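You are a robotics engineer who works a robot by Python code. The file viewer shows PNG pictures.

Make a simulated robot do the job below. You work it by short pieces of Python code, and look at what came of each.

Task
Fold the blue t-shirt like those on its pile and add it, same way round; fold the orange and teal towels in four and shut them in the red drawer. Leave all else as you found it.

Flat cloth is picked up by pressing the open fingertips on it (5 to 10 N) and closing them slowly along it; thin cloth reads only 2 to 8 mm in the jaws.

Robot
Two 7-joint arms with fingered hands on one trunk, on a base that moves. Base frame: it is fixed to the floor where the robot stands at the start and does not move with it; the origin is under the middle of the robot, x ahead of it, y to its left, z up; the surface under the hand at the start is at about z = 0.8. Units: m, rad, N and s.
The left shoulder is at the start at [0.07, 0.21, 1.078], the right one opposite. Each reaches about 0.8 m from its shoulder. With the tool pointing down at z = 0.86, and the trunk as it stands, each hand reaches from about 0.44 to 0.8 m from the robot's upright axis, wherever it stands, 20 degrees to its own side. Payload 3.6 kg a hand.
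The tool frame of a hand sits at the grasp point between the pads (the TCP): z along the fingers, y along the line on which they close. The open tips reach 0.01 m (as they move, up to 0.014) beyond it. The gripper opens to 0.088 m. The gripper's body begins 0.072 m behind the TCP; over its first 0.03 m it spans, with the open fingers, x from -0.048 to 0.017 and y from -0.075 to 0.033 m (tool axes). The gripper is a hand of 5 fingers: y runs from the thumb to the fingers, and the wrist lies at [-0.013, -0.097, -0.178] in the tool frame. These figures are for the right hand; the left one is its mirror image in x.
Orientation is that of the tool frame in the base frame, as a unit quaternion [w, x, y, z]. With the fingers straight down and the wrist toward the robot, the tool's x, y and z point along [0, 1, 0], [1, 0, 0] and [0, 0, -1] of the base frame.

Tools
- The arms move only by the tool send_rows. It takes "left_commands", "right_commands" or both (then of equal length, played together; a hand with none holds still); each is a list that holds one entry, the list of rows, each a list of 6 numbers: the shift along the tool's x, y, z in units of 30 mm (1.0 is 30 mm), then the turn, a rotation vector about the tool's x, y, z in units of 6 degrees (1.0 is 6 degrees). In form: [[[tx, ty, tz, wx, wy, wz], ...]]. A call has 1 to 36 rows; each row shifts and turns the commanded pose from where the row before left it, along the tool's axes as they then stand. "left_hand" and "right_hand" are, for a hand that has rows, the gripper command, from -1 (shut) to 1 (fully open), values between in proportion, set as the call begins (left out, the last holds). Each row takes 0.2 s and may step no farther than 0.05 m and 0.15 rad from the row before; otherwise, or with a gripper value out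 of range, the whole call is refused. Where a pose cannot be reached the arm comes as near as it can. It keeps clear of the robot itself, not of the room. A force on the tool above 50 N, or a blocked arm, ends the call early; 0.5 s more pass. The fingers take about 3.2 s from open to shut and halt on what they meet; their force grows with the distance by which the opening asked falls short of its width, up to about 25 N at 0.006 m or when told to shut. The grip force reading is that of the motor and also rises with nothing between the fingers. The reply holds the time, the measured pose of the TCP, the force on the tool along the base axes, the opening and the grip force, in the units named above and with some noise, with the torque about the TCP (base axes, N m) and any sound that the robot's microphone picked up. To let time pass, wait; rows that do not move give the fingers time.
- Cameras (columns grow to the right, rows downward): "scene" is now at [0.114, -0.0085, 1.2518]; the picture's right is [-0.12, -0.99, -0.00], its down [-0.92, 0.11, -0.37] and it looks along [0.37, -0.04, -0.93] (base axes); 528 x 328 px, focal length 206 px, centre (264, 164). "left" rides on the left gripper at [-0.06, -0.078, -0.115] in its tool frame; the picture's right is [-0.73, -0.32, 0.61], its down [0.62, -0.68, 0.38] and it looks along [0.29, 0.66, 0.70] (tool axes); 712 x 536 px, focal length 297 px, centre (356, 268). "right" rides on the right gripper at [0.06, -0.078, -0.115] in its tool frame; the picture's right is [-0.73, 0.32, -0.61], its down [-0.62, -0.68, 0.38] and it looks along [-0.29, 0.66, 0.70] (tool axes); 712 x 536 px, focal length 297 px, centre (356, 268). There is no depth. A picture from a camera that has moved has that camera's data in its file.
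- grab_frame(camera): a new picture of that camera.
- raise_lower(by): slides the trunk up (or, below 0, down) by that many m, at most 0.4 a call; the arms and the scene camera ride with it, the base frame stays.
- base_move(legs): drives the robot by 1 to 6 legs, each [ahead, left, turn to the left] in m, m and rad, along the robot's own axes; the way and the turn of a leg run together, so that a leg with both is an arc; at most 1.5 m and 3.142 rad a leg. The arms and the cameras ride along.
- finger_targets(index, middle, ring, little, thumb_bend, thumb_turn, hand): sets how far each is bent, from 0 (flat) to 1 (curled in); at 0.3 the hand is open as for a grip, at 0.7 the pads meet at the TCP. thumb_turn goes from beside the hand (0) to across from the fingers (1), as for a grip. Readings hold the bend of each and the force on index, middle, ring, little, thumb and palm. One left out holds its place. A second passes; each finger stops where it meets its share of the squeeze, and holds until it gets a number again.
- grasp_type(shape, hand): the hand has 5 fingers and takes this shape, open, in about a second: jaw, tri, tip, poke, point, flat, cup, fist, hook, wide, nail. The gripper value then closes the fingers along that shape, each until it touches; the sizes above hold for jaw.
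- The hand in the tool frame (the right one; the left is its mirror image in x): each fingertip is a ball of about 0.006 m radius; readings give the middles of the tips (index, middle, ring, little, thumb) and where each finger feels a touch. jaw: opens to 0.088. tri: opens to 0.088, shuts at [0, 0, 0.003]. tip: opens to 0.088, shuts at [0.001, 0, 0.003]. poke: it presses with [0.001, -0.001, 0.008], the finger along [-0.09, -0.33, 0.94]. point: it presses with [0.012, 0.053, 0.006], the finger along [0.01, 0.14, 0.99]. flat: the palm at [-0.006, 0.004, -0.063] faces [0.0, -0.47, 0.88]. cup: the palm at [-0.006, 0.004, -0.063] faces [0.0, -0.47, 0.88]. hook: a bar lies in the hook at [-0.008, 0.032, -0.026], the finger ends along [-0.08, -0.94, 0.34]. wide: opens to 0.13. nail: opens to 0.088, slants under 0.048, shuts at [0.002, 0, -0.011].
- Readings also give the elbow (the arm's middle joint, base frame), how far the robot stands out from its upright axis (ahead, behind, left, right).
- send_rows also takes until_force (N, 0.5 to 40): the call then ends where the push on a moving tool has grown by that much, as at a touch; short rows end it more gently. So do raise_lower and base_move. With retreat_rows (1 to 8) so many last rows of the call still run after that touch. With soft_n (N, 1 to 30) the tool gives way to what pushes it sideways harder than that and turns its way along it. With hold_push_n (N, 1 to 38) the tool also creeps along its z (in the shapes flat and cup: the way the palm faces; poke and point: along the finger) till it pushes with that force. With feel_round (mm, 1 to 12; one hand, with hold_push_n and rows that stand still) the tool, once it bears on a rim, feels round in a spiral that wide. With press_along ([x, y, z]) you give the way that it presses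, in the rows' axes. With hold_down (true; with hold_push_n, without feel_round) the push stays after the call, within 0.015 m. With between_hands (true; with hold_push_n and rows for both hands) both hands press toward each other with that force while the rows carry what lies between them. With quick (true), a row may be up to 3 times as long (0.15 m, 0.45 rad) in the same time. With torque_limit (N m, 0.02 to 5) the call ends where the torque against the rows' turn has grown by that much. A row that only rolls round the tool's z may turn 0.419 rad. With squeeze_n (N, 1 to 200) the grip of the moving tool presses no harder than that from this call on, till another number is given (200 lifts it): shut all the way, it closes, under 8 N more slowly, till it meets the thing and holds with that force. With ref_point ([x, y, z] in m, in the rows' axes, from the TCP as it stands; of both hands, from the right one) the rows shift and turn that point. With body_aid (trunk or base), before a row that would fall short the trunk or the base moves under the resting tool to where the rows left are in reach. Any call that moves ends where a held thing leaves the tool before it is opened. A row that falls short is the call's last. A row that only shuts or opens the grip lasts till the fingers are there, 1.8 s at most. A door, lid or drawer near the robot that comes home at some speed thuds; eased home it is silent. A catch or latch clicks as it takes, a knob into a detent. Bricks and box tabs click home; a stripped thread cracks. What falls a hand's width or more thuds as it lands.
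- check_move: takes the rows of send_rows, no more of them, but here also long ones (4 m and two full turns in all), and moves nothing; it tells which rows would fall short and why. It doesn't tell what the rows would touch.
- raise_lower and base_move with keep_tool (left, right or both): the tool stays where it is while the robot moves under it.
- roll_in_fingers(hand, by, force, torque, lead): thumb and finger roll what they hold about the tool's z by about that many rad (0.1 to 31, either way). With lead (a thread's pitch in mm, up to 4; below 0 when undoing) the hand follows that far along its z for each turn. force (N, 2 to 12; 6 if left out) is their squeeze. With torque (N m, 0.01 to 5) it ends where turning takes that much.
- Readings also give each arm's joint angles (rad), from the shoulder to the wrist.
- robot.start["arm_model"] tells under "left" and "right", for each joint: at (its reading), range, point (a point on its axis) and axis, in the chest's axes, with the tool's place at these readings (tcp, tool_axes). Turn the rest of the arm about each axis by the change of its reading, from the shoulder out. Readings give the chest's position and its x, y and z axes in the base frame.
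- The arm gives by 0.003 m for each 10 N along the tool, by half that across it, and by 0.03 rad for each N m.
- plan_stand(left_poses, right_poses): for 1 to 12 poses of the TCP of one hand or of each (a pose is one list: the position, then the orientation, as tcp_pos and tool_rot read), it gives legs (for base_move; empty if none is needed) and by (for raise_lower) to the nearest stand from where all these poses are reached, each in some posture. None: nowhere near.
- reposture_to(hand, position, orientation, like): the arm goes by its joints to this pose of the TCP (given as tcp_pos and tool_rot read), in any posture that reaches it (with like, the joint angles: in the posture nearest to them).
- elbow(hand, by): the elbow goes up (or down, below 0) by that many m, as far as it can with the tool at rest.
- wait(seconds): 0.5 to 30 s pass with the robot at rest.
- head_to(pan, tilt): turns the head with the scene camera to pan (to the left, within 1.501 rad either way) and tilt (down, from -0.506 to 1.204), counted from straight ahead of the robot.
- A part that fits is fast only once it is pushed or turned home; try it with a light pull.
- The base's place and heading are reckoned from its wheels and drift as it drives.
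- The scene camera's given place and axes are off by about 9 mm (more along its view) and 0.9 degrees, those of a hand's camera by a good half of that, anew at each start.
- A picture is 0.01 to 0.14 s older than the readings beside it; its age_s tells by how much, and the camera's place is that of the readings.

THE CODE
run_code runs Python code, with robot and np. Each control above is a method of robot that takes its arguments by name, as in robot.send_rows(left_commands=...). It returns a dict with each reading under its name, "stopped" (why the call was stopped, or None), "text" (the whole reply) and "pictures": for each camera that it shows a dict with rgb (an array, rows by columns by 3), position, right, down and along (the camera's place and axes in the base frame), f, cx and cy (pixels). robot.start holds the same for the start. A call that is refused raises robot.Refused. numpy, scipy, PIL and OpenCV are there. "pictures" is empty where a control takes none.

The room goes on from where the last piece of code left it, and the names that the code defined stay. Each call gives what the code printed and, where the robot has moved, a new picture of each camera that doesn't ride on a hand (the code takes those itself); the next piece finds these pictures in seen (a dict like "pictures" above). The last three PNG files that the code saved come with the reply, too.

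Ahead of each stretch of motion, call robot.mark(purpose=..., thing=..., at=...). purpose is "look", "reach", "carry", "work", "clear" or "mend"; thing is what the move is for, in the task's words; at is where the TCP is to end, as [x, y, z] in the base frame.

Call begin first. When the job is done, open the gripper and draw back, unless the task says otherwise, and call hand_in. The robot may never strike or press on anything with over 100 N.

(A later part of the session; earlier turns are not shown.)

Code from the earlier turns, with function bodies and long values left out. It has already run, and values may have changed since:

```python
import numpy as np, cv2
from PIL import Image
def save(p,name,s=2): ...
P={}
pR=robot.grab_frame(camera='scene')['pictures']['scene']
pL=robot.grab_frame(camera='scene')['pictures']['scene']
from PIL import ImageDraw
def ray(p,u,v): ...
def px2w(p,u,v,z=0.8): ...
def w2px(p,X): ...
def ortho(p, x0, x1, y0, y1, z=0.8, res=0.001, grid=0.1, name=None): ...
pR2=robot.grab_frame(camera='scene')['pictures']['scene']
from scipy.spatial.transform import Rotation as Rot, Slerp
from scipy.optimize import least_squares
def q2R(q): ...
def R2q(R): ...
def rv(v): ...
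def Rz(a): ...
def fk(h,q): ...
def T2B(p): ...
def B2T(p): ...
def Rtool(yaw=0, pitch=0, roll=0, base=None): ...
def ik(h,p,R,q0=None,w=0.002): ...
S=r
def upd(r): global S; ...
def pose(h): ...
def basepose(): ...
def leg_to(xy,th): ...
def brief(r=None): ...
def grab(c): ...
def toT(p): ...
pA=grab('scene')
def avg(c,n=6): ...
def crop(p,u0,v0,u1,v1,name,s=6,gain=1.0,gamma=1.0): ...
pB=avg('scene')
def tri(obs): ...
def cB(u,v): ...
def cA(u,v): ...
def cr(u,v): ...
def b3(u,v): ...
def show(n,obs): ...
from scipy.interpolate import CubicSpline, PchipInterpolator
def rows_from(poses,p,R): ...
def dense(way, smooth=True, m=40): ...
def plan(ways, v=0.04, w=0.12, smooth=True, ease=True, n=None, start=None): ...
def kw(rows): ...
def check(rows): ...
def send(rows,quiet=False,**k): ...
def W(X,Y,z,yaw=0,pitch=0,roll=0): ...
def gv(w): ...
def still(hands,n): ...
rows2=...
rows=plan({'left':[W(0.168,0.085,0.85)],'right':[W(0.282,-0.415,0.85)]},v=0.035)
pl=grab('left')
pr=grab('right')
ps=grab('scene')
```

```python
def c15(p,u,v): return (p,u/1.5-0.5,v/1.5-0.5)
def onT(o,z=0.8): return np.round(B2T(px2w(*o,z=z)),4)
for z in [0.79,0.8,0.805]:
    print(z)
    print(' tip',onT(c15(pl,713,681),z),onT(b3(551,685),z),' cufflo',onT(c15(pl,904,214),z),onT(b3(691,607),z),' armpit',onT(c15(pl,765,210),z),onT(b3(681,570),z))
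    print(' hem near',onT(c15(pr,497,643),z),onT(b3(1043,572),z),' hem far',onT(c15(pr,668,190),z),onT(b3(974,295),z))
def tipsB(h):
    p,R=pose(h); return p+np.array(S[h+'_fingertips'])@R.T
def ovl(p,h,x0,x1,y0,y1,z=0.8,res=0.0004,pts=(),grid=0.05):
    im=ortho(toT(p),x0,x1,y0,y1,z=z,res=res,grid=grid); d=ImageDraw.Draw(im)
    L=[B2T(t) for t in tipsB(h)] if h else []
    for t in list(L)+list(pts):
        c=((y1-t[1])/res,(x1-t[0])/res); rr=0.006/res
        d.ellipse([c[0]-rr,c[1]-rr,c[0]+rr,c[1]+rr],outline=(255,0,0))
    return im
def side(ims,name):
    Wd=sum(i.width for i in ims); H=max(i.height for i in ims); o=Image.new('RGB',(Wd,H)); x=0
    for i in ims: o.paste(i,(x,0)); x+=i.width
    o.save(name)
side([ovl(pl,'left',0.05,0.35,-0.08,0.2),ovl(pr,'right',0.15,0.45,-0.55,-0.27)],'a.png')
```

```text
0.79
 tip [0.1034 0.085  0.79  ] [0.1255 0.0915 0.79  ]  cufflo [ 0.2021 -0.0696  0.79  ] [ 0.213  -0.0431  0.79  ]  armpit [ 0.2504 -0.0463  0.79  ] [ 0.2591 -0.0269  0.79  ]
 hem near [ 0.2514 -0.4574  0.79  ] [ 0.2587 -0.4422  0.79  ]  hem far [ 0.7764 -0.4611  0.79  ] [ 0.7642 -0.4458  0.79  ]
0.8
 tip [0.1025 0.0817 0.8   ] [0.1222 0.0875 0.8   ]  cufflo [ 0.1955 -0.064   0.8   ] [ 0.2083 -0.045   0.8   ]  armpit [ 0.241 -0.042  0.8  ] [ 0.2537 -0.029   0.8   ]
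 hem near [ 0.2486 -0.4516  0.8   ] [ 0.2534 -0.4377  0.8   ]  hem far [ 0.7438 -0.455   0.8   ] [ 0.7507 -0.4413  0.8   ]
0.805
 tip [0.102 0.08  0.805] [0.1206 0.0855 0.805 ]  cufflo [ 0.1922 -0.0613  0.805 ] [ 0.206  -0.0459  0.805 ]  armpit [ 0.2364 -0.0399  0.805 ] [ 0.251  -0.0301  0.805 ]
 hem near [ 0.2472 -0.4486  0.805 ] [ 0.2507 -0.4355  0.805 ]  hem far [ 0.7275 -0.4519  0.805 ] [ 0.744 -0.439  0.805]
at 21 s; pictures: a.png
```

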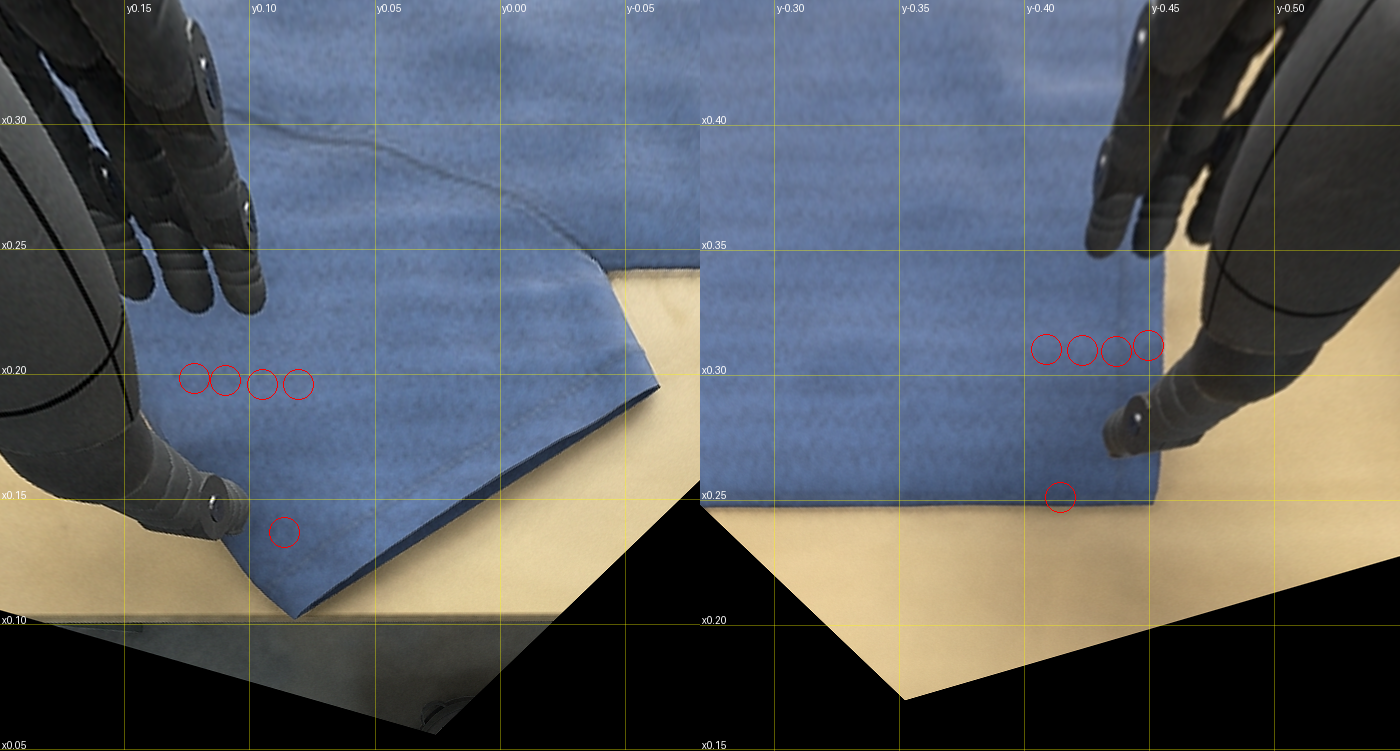

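```python
def tipov(p,r,h,box,s=4):
    pos=np.array(r[h+'_tcp_pos']); R=q2R(r[h+'_tool_rot'])
    T=pos+np.array(r[h+'_fingertips'])@R.T
    u0,v0,u1,v1=box
    im=crop(p,u0,v0,u1,v1,'tmp.jpg',s,1.2,0.7); d=ImageDraw.Draw(im)
    for t in T:
        u,v,a=w2px(p,t); rr=0.006/a*p['f']*s; c=((u+0.5-u0)*s,(v+0.5-v0)*s)
        d.ellipse([c[0]-rr,c[1]-rr,c[0]+rr,c[1]+rr],outline=(255,0,0))
    return im
side([tipov(pl,S,'left',(280,220,460,500)),tipov(pr,S,'right',(270,220,450,500))],'a.png')
side([tipov(P['left'],robot.start,'left',(280,220,460,500)),tipov(P['right'],robot.start,'right',(270,220,450,500))],'b.png')
```

```text
at 21 s; pictures: a.png, b.png
```

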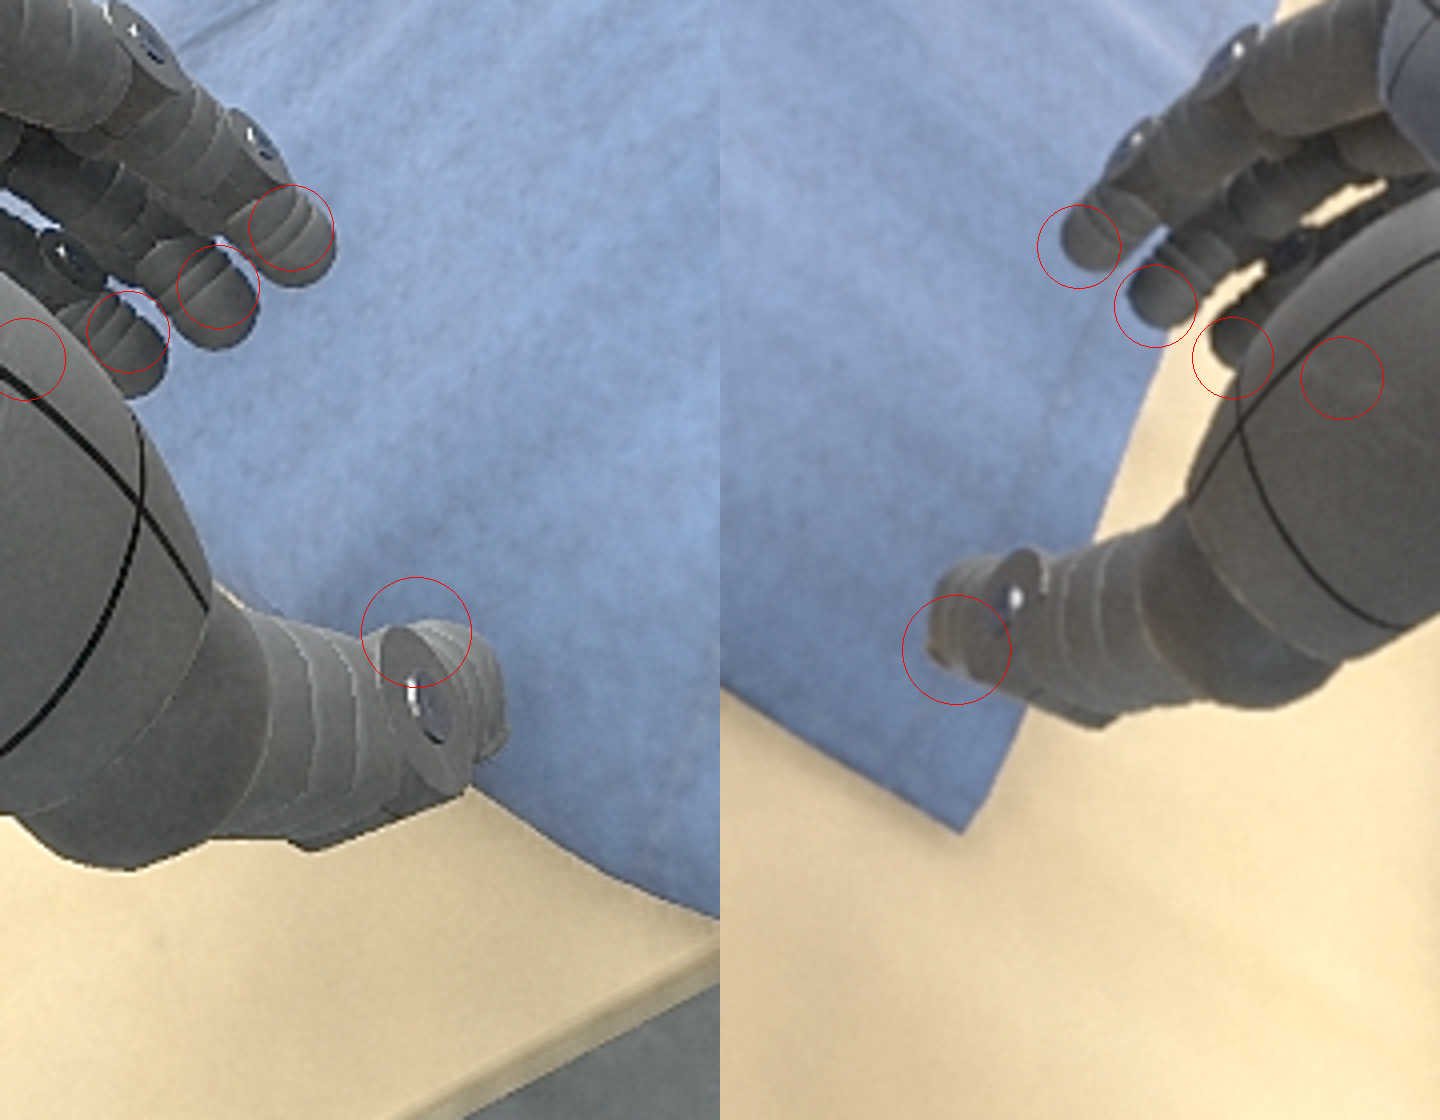

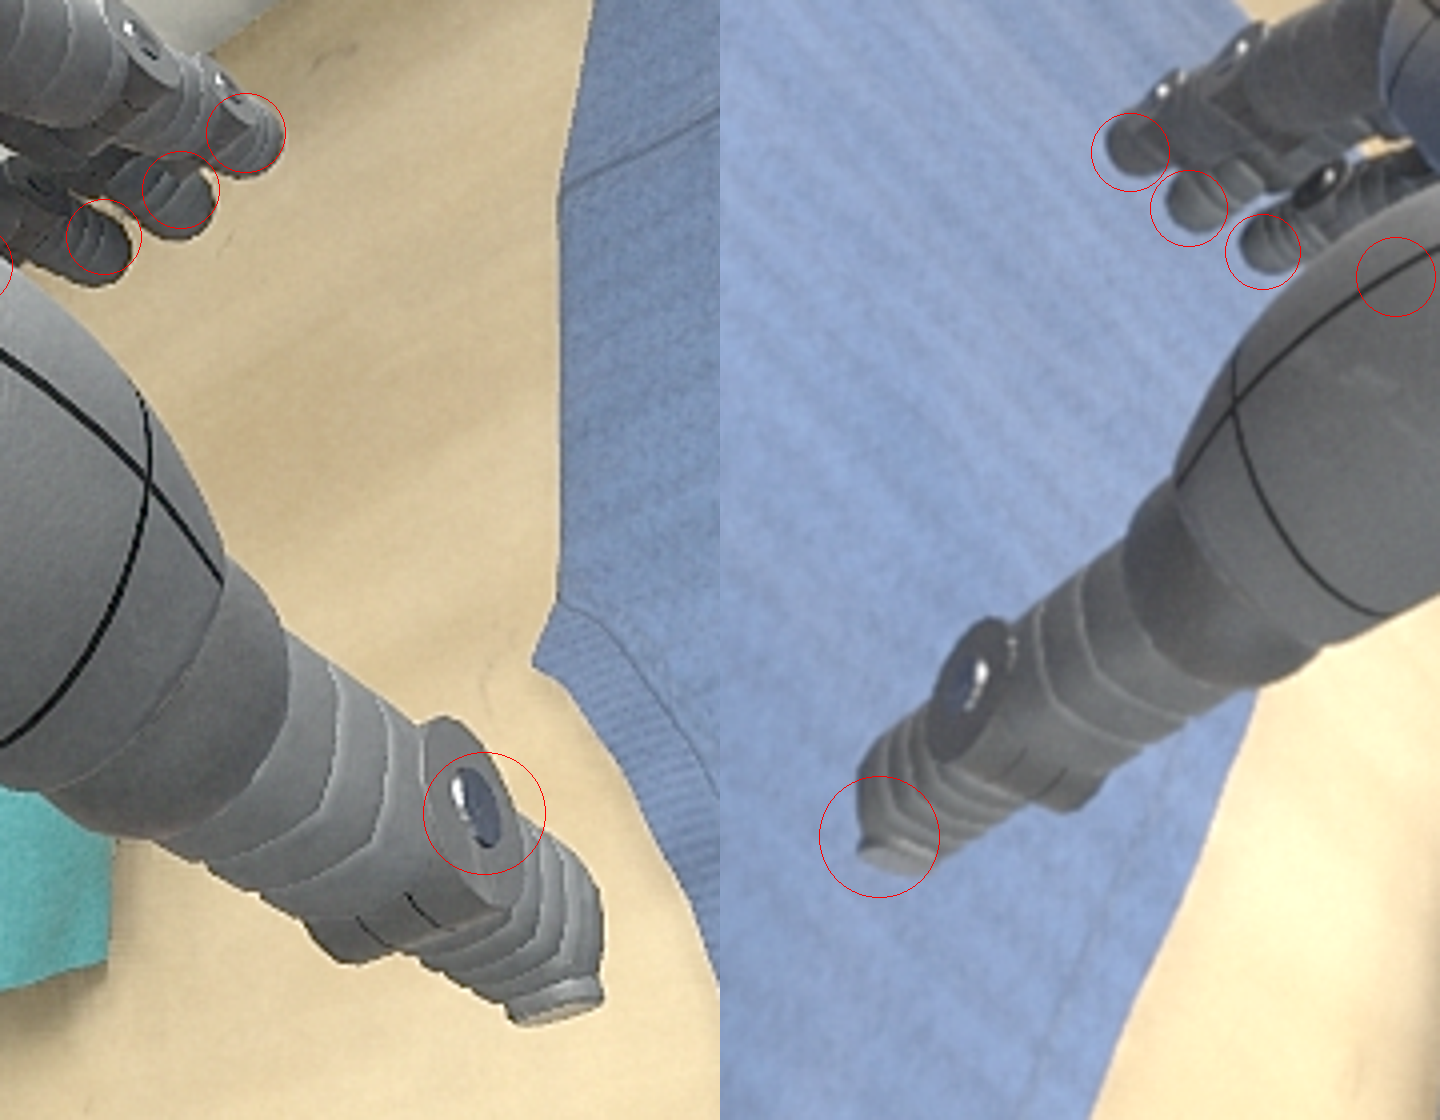

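```python
def sc(u,v,s): return (u/s-0.5,v/s-0.5)
OBS=[] # (cam, pic, stand, name, u, v, sigma)
def add(cam,pic,stand,s,d,sig=0.6):
    for n,(u,v) in d.items(): OBS.append((cam,pic,stand,n,*sc(u,v,s),sig))
add('scene',pB,1,3,dict(tipN=(551,685),cuffloN=(691,607),armpitN=(681,570),hemN=(1043,572),hemF=(974,295),tipF=(655,242),cuffloF=(726,272),armpitF=(717,293),neckN=(471,451),neckF=(503,367),oFR=(395,426),oFL=(163,431),oNR=(293,645),tabFL=(273,244),tabFR=(1236,250),tabNR=(1540,689)))
add('scene',pA,1,3,dict(hemN=(794,574),hemF=(627,364),cuffloN=(476,807),armpitN=(444,775),neckN=(79,797),neckF=(89,670),cuffloF=(360,439),armpitF=(353,465),tabFR=(812,253),tabNR=(1131,479)))
add('scene',P['scene'],0,3,dict(hemF=(1257,116),armpitF=(860,97),cuffloF=(874,67),tipF=(762,11),neckF=(559,211),neckN=(524,345),armpitN=(849,550),oFR=(409,303),oFL=(77,295),oNR=(301,645)))
add('scene',pR,0,3,dict(neckF=(10,766),neckN=(68,948),cuffloF=(310,388),armpitF=(311,420),tipF=(143,412)))
add('scene',pL,0,3,dict(neckF=(1122,553),neckN=(1003,616),oFR=(959,519),oFL=(810,374),oNR=(693,644),tabFL=(1014,282),tipF=(1486,557)))
add('left',P['left'],0,1.5,dict(tipF=(672,213),cuffloF=(864,160),armpitF=(877,207),neckF=(620,578),oFR=(537,796)),1.2)
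add('right',P['right'],0,1.5,dict(cuffloF=(421,76),armpitF=(375,64)),1.2)
add('left',pl,1,1.5,dict(tipN=(713,681),cuffloN=(904,214),armpitN=(765,210)),1.5)
add('right',pr,1,1.5,dict(hemN=(497,643),hemF=(668,190)),1.5)
FIX=[]
def addtips(h,pic,r,L):
    pos=np.array(r[h+'_tcp_pos']); R=q2R(r[h+'_tool_rot']); T=pos+np.array(r[h+'_fingertips'])@R.T
    for i,(u,v) in zip([0,1,2,4],L):
        if h=='left': uu=280+u/4-0.5
        else: uu=270+(u-720)/4-0.5
        FIX.append((h,pic,T[i],uu,220+v/4-0.5,2.0 if i<4 else 4.0))
addtips('left',pl,S,[(295,245),(216,309),(128,357),(443,690)]); addtips('right',pr,S,[(1095,237),(1163,295),(1240,335),(982,612)])
addtips('left',P['left'],robot.start,[(243,138),(176,200),(92,247),(540,935)]); addtips('right',P['right'],robot.start,[(1137,145),(1198,200),(1270,242),(905,805)])
CAMS=['scene','left','right']
def corr(p,c):
    M=np.stack([p['right'],p['down'],p['along']],1); q=dict(p)
    q['position']=p['position']+M@c[:3]; M2=M@rv(c[3:6]); q['right'],q['down'],q['along']=M2.T
    return q
def BA(zprior=(0.8,0.005)):
    names=sorted({o[3] for o in OBS}); 
    X0=np.array([px2w(*[(o[1],o[4],o[5]) for o in OBS if o[3]==n][0]) for n in names])
    def f(x):
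        C={c:x[6*i:6*i+6] for i,c in enumerate(CAMS)}; od=x[18:21]; zt=x[21]; X=x[22:].reshape(-1,3); res=[]
        for cam,pic,st,n,u,v,sg in OBS:
            Xp=X[names.index(n)]
            if st==0: Xp=Rz(od[2])@Xp+np.r_[od[:2],0]
            uu,vv,_=w2px(corr(pic,C[cam]),Xp); res+=[(uu-u)/sg,(vv-v)/sg]
        for cam,pic,Xp,u,v,sg in FIX:
            uu,vv,_=w2px(corr(pic,C[cam]),Xp); res+=[(uu-u)/sg,(vv-v)/sg]
        for c in CAMS:
            k=1 if c=='scene' else 0.7
            res+=list(C[c][:3]/(k*np.array([0.006,0.006,0.012])))+list(C[c][3:]/(0.012*k))
        res+=list(od/np.array([0.01,0.01,0.015]))+[(zt-zprior[0])/zprior[1]]
        for i,n in enumerate(names): res.append((X[i,2]-zt-(0 if n.startswith('tab') else 0.003))/(0.01 if n=='tipF' else 0.002))
        return np.array(res)
    s=least_squares(f,np.r_[np.zeros(21),0.8,X0.ravel()],loss='soft_l1',x_scale=0.01)
    x=s.x; print('rms',np.sqrt(np.mean(s.fun**2)),'zt',x[21],'odo',np.round(x[18:21],4))
    C={c:x[6*i:6*i+6] for i,c in enumerate(CAMS)}
    for c in CAMS: print(c,np.round(C[c][:3]*1000,1),np.round(np.degrees(C[c][3:]),2))
    return C,{n:B2T(X) for n,X in zip(names,x[22:].reshape(-1,3))}
CAL,PT=BA()
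for n,X in PT.items(): print(n,np.round(X,3))
```

```text
rms 0.4770330567941545 zt 0.7991325685058187 odo [ 0.001   0.0025 -0.0072]
scene [  6.7   1.1 -10.1] [-0.37  0.09 -0.16]
left [-1.5 -1.3 14.6] [0.11 0.21 0.02]
right [-1.5  2.5 -4.5] [ 0.4  -0.1   0.24]
armpitF [ 0.748 -0.034  0.801]
armpitN [ 0.244 -0.035  0.8  ]
cuffloF [ 0.793 -0.051  0.803]
cuffloN [ 0.198 -0.053  0.804]
hemF [ 0.741 -0.451  0.803]
hemN [ 0.244 -0.448  0.803]
neckF [0.571 0.256 0.802]
neckN [0.416 0.256 0.802]
oFL [0.446 0.673 0.802]
oFR [0.455 0.369 0.802]
oNR [0.152 0.362 0.802]
tabFL [0.871 0.739 0.799]
tabFR [ 0.874 -0.921  0.799]
tabNR [ 0.117 -0.925  0.799]
tipF [0.881 0.08  0.803]
tipN [0.113 0.082 0.802]
at 21 s; pictures: none, as the robot has not moved
```

```python
def grab(c):
    return corr(robot.grab_frame(camera=c)['pictures'][c],CAL[c])
LR=['left','right']
robot.mark(purpose="reach", thing="blue t-shirt", at=list(T2B([0.160,0.08,0.81])))
send(plan({'left':[W(0.160,0.080,0.820)],'right':[W(0.280,-0.424,0.820)]},v=0.012),quiet=True)
send(still(LR,8),hold_push_n=7)
pl=grab('left'); pr=grab('right')
side([Image.fromarray(pl['rgb']),Image.fromarray(pr['rgb'])],'a.png')
```

```text
t 23.8 stopped None base [-0.2407, -0.1211, -0.158] chest z 1.2293
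  left T [0.1606 0.0798 0.8114] F [-0.4, 0.8, 6.2] w 0.046 g 0.0 ff [0.0, 0.0, 0.0, 0.0, 0.1, 0.0] q [1.201, 1.131, -2.136, 2.217, 0.028, -1.016, 1.78]
  right T [ 0.2796 -0.4244  0.8115] F [-1.0, -0.3, 2.5] w 0.0456 g 0.0 ff [0.1, 0.1, 0.0, 0.1, 0.0, 0.1] q [0.213, 0.829, -0.586, 1.843, 0.382, -1.014, 0.731]
["left joints allow a turn about the tool's z of: [0.873, -1.047]", "right joints allow a turn about the tool's z of: [0.524, -2.793]"]
at 24 s; pictures: scene, a.png
```

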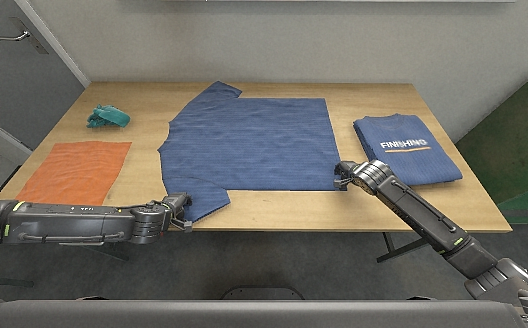

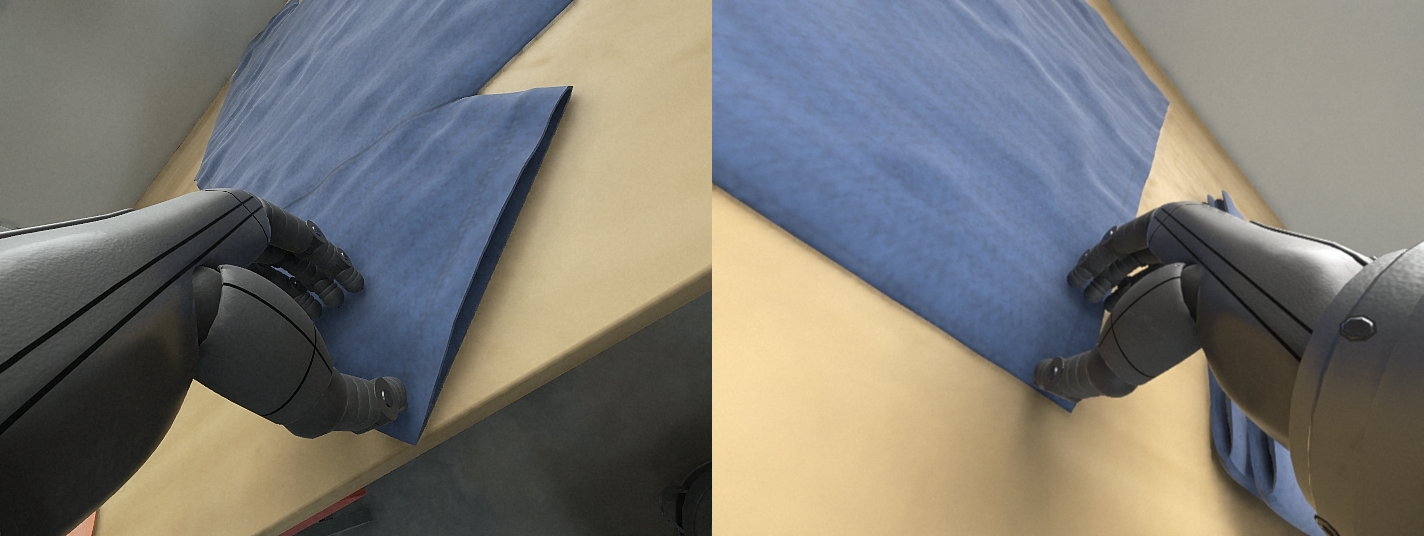

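```python
robot.mark(purpose="work", thing="blue t-shirt", at=list(T2B([0.160,0.08,0.81])))
send(still(LR,12),hold_push_n=7,left_hand=-1,right_hand=-1)
def hands(name='a.png'):
    global pl,pr
    pl=grab('left'); pr=grab('right')
    side([Image.fromarray(pl['rgb']),Image.fromarray(pr['rgb'])],name)
hands()
print(S['left_fingertips'],S['right_fingertips'])
```

```text
t 29.1 stopped None base [-0.2407, -0.1211, -0.158] chest z 1.2293
  left T [0.1604 0.0796 0.8118] F [-0.1, 0.4, 5.9] w 0.0 g 24.5 ff [0.0, 0.0, 0.0, 0.0, 0.0, 0.1] q [1.203, 1.129, -2.135, 2.217, 0.038, -1.012, 1.777]
  right T [ 0.2795 -0.4245  0.8122] F [-2.4, 0.2, 8.8] w 0.0 g 25.0 ff [0.0, 0.0, 0.0, 0.0, 0.0, 0.1] q [0.215, 0.827, -0.586, 1.841, 0.382, -1.014, 0.73]
["left joints allow a turn about the tool's z of: [0.873, -1.047]", "right joints allow a turn about the tool's z of: [0.524, -2.793]"]
[[-0.0063, 0.0038, 0.0036], [0.0102, 0.0023, 0.0029], [0.0234, -0.001, 0.0008], [0.0348, -0.0001, -0.0109], [0.0007, -0.0073, 0.0033]] [[0.0059, 0.0033, 0.0041], [-0.0085, 0.0041, 0.0042], [-0.0236, -0.0022, 0.0004], [-0.035, 0.0002, -0.0098], [-0.0004, -0.0091, 0.0038]]
at 29 s; pictures: scene, a.png
```

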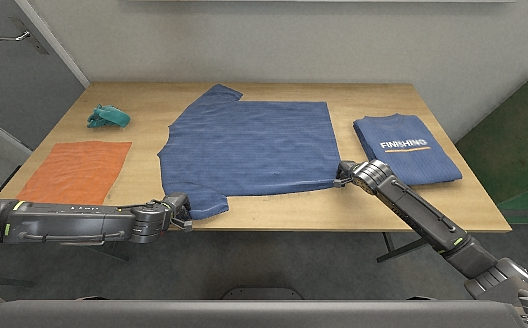

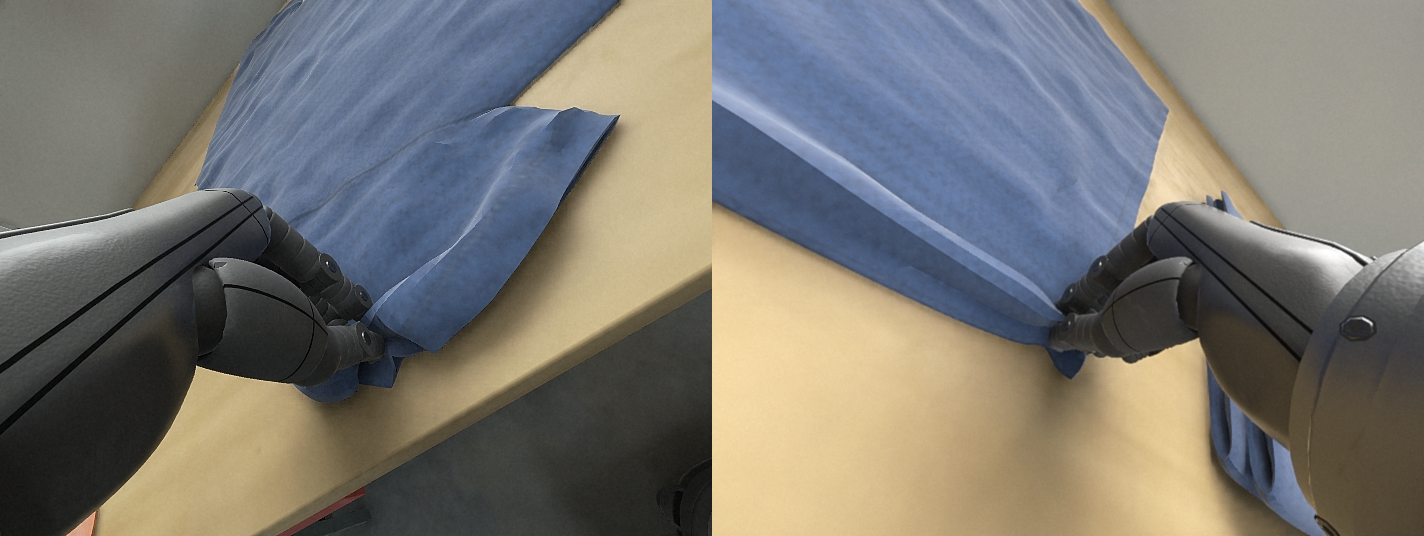

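```python
robot.mark(purpose="work", thing="blue t-shirt", at=list(T2B([0.105,0.08,0.85])))
send(plan({'left':[W(0.150,0.080,0.828),W(0.110,0.080,0.855)],'right':[W(0.270,-0.424,0.826),W(0.230,-0.424,0.840)]},v=0.015))
hands()
def top(name='b.png',x0=0,x1=0.95,y0=-0.95,y1=0.75,res=0.0012,z=0.803,n=3):
    global ps
    ps=avg('scene',n); return ortho(toT(ps),x0,x1,y0,y1,z=z,res=res,name=name)
top();
```

```text
t 31.0 stopped None base [-0.2406, -0.1211, -0.158] chest z 1.2292
  left T [0.11   0.0806 0.8523] F [1.0, -0.6, -0.9] w 0.0 g 25.2 ff [0.0, 0.0, 0.0, 0.1, 0.1, 0.0] q [1.194, 1.286, -2.143, 2.459, -0.007, -1.131, 1.728]
  right T [ 0.2303 -0.4239  0.837 ] F [0.4, -0.1, 0.1] w 0.0 g 25.0 ff [0.0, 0.0, 0.0, 0.0, 0.1, 0.0] q [0.07, 0.953, -0.522, 2.075, 0.374, -1.075, 0.829]
["left joints allow a turn about the tool's z of: [0.873, -0.175]", "right joints allow a turn about the tool's z of: [0.349, -3.665]"]
at 31 s; pictures: scene, a.png, b.png
```

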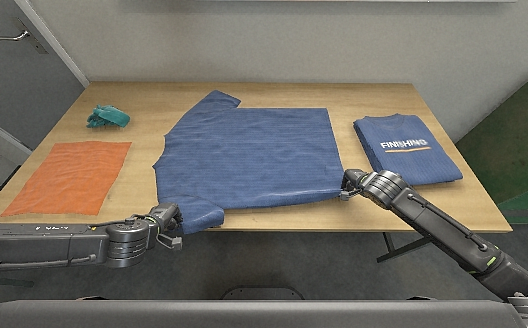

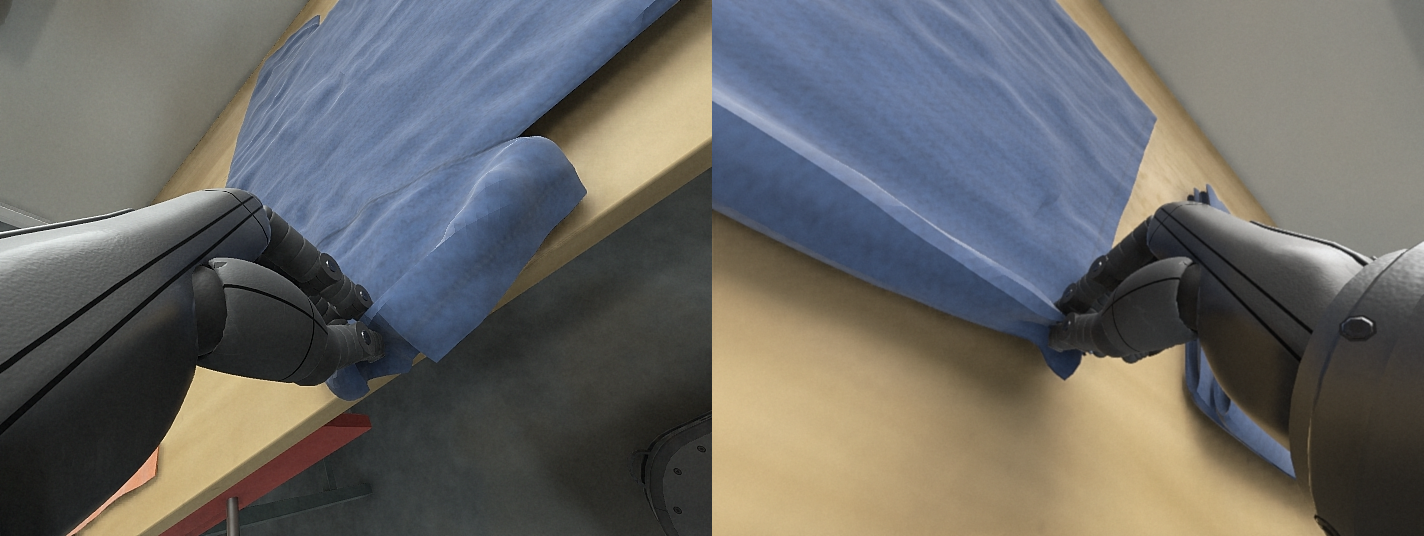

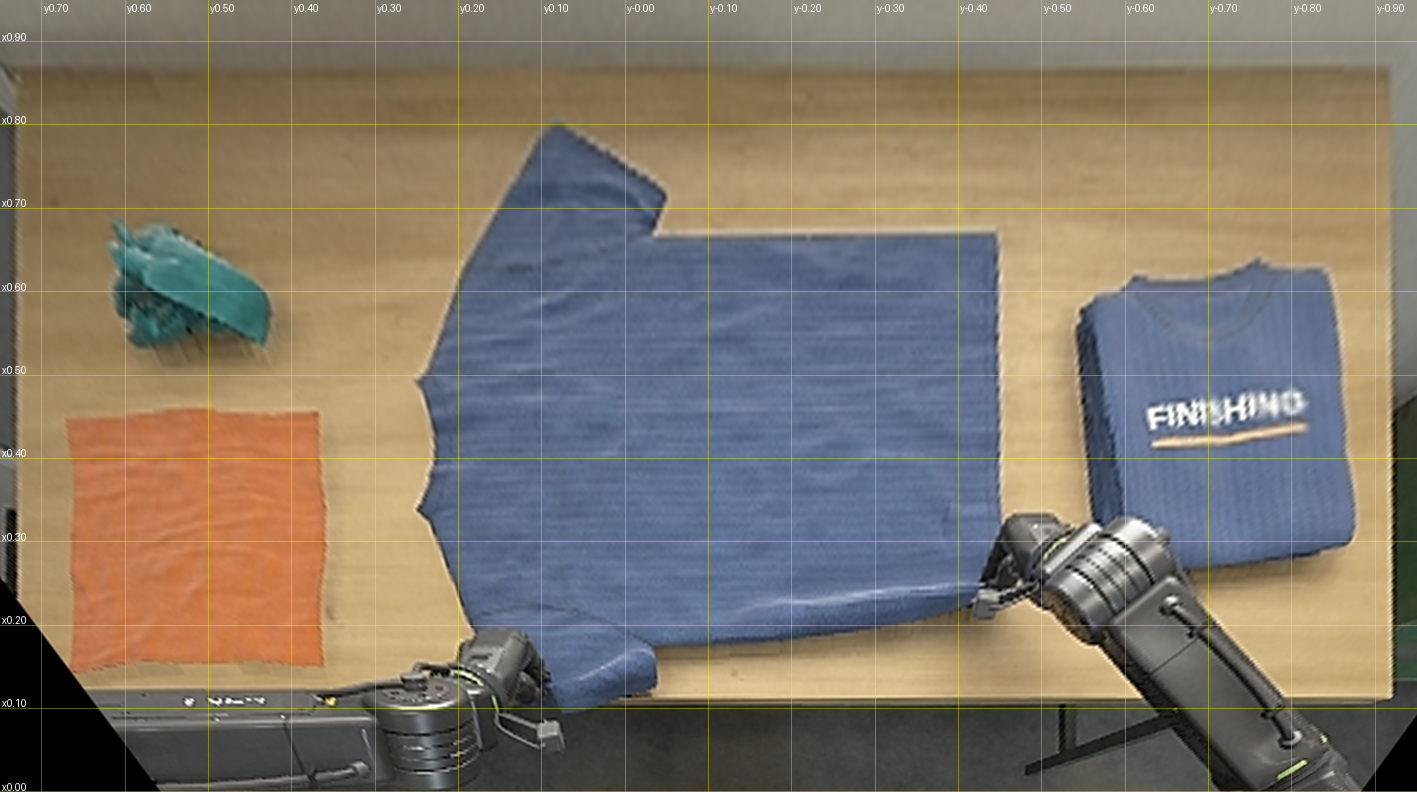

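```python
robot.mark(purpose="work", thing="blue t-shirt", at=list(T2B([0.445,0.08,0.835])))
rows=plan({'left':[W(0.165,0.080,0.925,pitch=-4),W(0.282,0.080,0.962,pitch=-10),W(0.39,0.080,0.915,pitch=-15),W(0.443,0.080,0.838,pitch=-18)],
           'right':[W(0.248,-0.424,0.855,pitch=-8),W(0.282,-0.424,0.862,pitch=-18),W(0.312,-0.424,0.852,pitch=-28),W(0.328,-0.424,0.836,pitch=-38)]},v=0.025)
r=check(rows)
if 'every row is in reach' in r['text']:
    send(rows); hands(); top()
```

```text
every row is in reach
left fingertips at the last pose, as now bent (base frame): [[0.451, -0.001, 0.832], [0.452, 0.015, 0.834], [0.452, 0.028, 0.837], [0.459, 0.039, 0.848], [0.442, 0.006, 0.837]]
right fingertips at the last pose, as now bent (base frame): [[0.254, -0.466, 0.831], [0.254, -0.48, 0.83], [0.248, -0.495, 0.837], [0.254, -0.508, 0.844], [0.244, -0.471, 0.838]]
t 36.0 stopped None base [-0.2407, -0.1211, -0.158] chest z 1.228
  left T [0.4427 0.0796 0.8379] F [-0.9, -0.1, 1.1] w 0.0 g 24.1 ff [0.0, 0.1, 0.0, 0.0, 0.0, 0.1] q [1.325, 0.41, -1.82, 0.73, 1.543, -0.857, 0.391]
  right T [ 0.3284 -0.4245  0.8358] F [-0.6, 1.0, 0.5] w 0.0 g 24.9 ff [0.0, 0.0, 0.0, 0.1, 0.0, 0.0] q [1.023, 0.642, -1.21, 1.105, 1.185, -1.407, 0.419]
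["left joints allow a turn about the tool's z of: [0.349, -0.698]", "right joints allow a turn about the tool's z of: [1.047, -0.698]"]
at 36 s; pictures: scene, a.png, b.png
```

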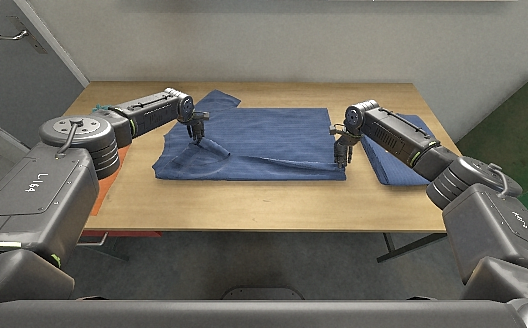

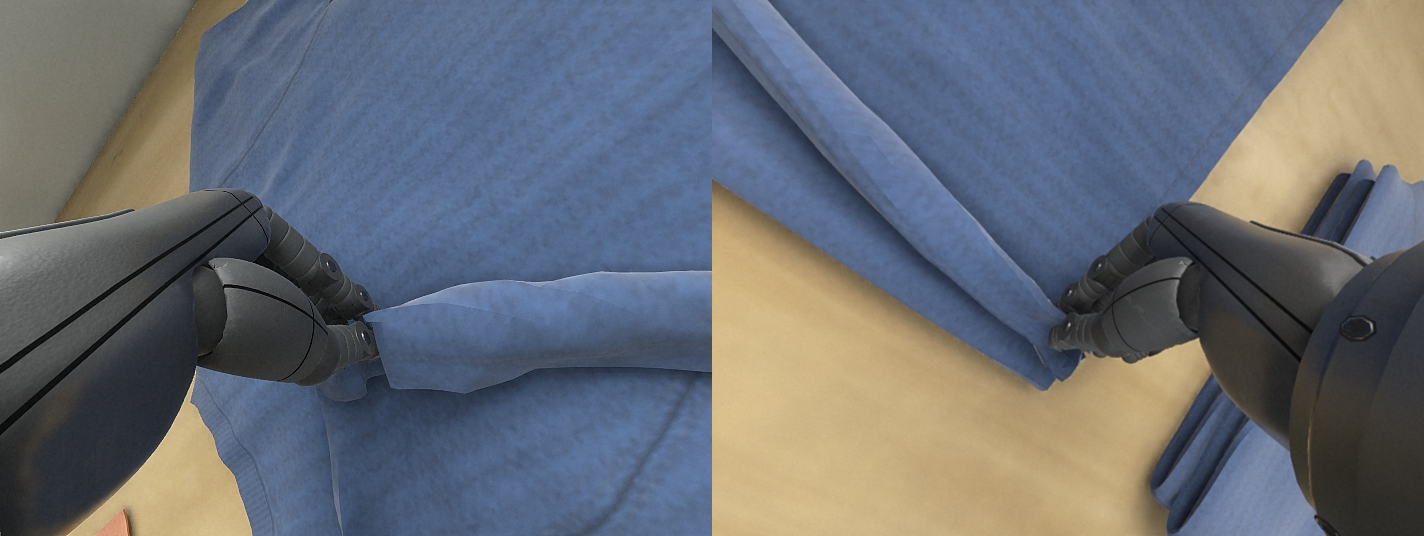

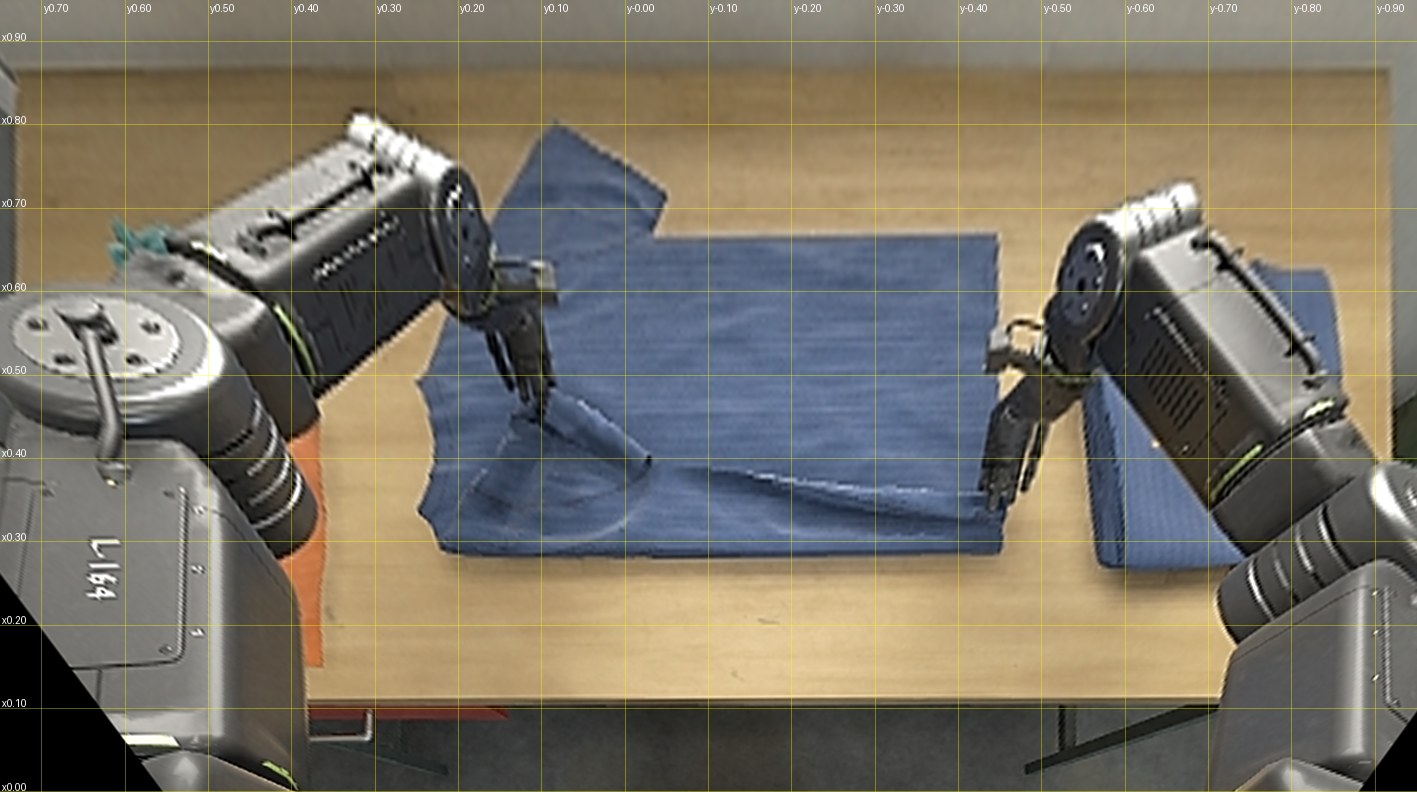

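```python
robot.mark(purpose="clear", thing="blue t-shirt", at=list(T2B([0.46,0.08,0.84])))
rows=plan({'left':[W(0.455,0.080,0.836,pitch=-14)],'right':[W(0.342,-0.424,0.836,pitch=-30)]},n=9)
send(rows,left_hand=gv(0.046),right_hand=gv(0.046)); hands(); top();
```

```text
t 38.4 stopped None base [-0.2407, -0.1211, -0.158] chest z 1.2286
  left T [0.455  0.0799 0.8358] F [-0.2, -0.1, 0.0] w 0.0456 g 0.0 ff [0.0, 0.0, 0.0, 0.1, 0.0, 0.1] q [1.314, 0.403, -1.824, 0.717, 1.508, -0.787, 0.415]
  right T [ 0.3419 -0.4237  0.8361] F [-0.7, 0.6, 0.1] w 0.0464 g 0.0 ff [0.0, 0.0, 0.1, 0.1, 0.1, 0.0] q [1.117, 0.716, -1.417, 1.208, 1.237, -1.206, 0.525]
["left joints allow a turn about the tool's z of: [0.349, -0.698]", "right joints allow a turn about the tool's z of: [1.222, -0.873]"]
at 38 s; pictures: scene, a.png, b.png
```

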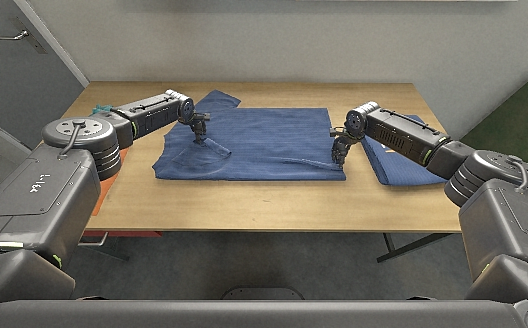

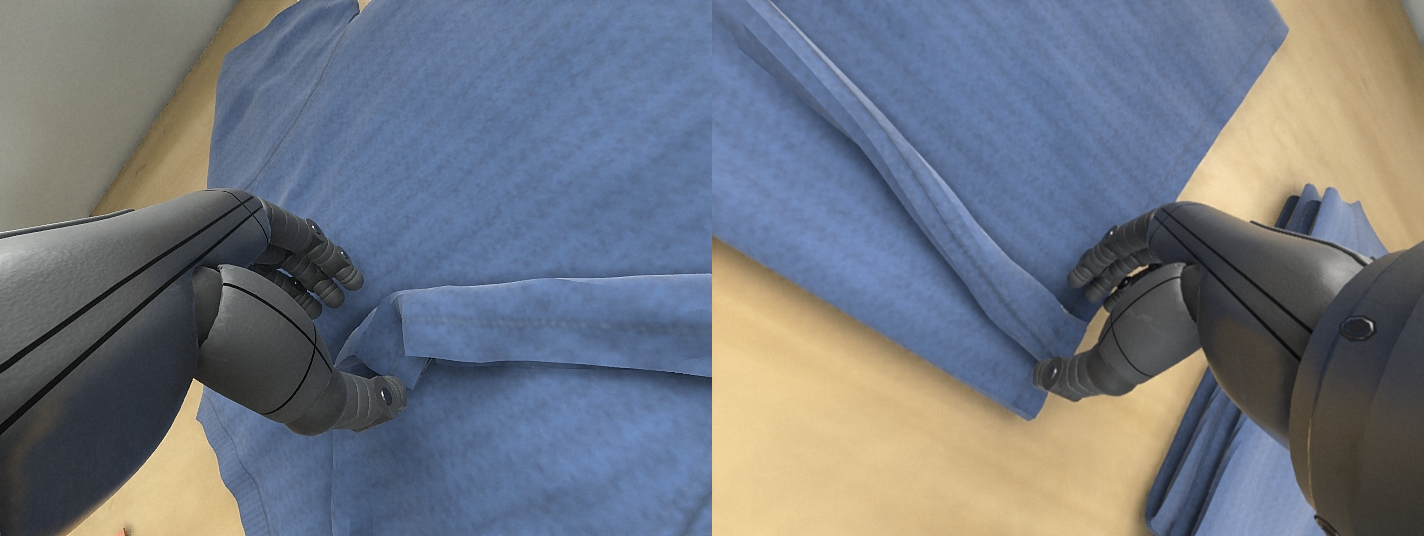

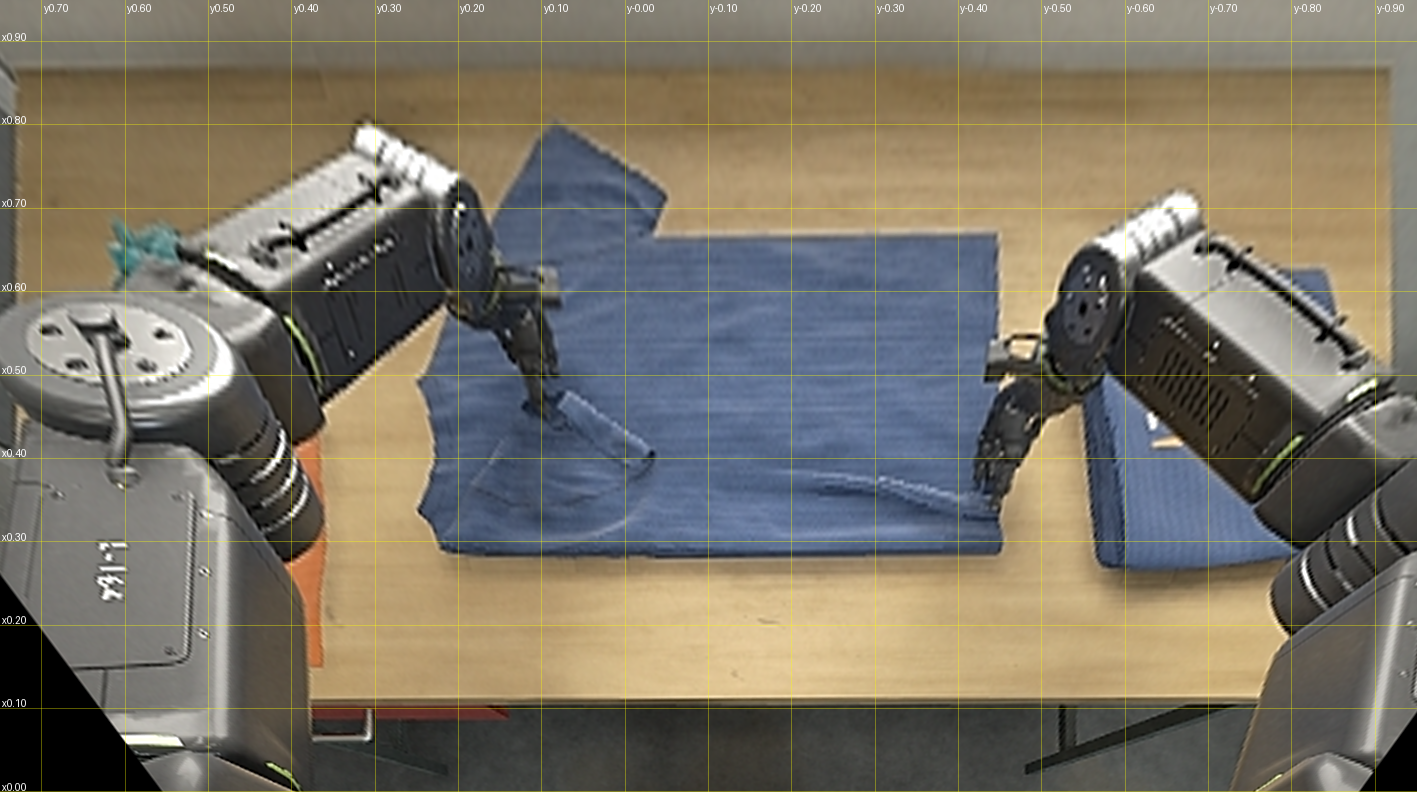

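```python
def Wat(pt,X,Y,z,yaw=0,pitch=0,roll=0):
    R=Rtool(yaw,pitch,roll); return (T2B([X,Y,z])-R@np.array(pt),R)
TH46=[0,-0.030,0.002]
robot.mark(purpose="work", thing="blue t-shirt", at=list(T2B([0.54,0.055,0.83])))
rows=plan({'left':[Wat(TH46,0.405,0.065,0.838,pitch=0),Wat(TH46,0.398,0.055,0.820,pitch=15)],'right':[Wat(TH46,0.303,-0.42,0.838,pitch=-5),Wat(TH46,0.303,-0.418,0.821,pitch=15)]},v=0.02)
send(rows,quiet=True); hands('a.png')
upd(robot.base_move(legs=[[0.115,0,0]])); brief(); hands('c.png'); top();
```

```text
t 42.5 stopped None base [-0.1261, -0.134, -0.158] chest z 1.2292
  left T [0.5387 0.056  0.8302] F [0.5, 1.2, -0.4] w 0.0456 g 0.0 ff [0.0, 0.0, 0.1, 0.0, 0.0, 0.0] q [1.197, 0.688, -1.826, 1.395, 0.187, -0.672, 1.614]
  right T [ 0.4442 -0.4174  0.8312] F [0.6, -0.7, 0.6] w 0.0464 g 0.0 ff [0.0, 0.1, 0.0, 0.0, 0.1, 0.1] q [0.724, 1.004, -1.314, 1.792, 0.033, -0.789, 1.414]
at 43 s; pictures: scene, a.png, c.png, b.png
```

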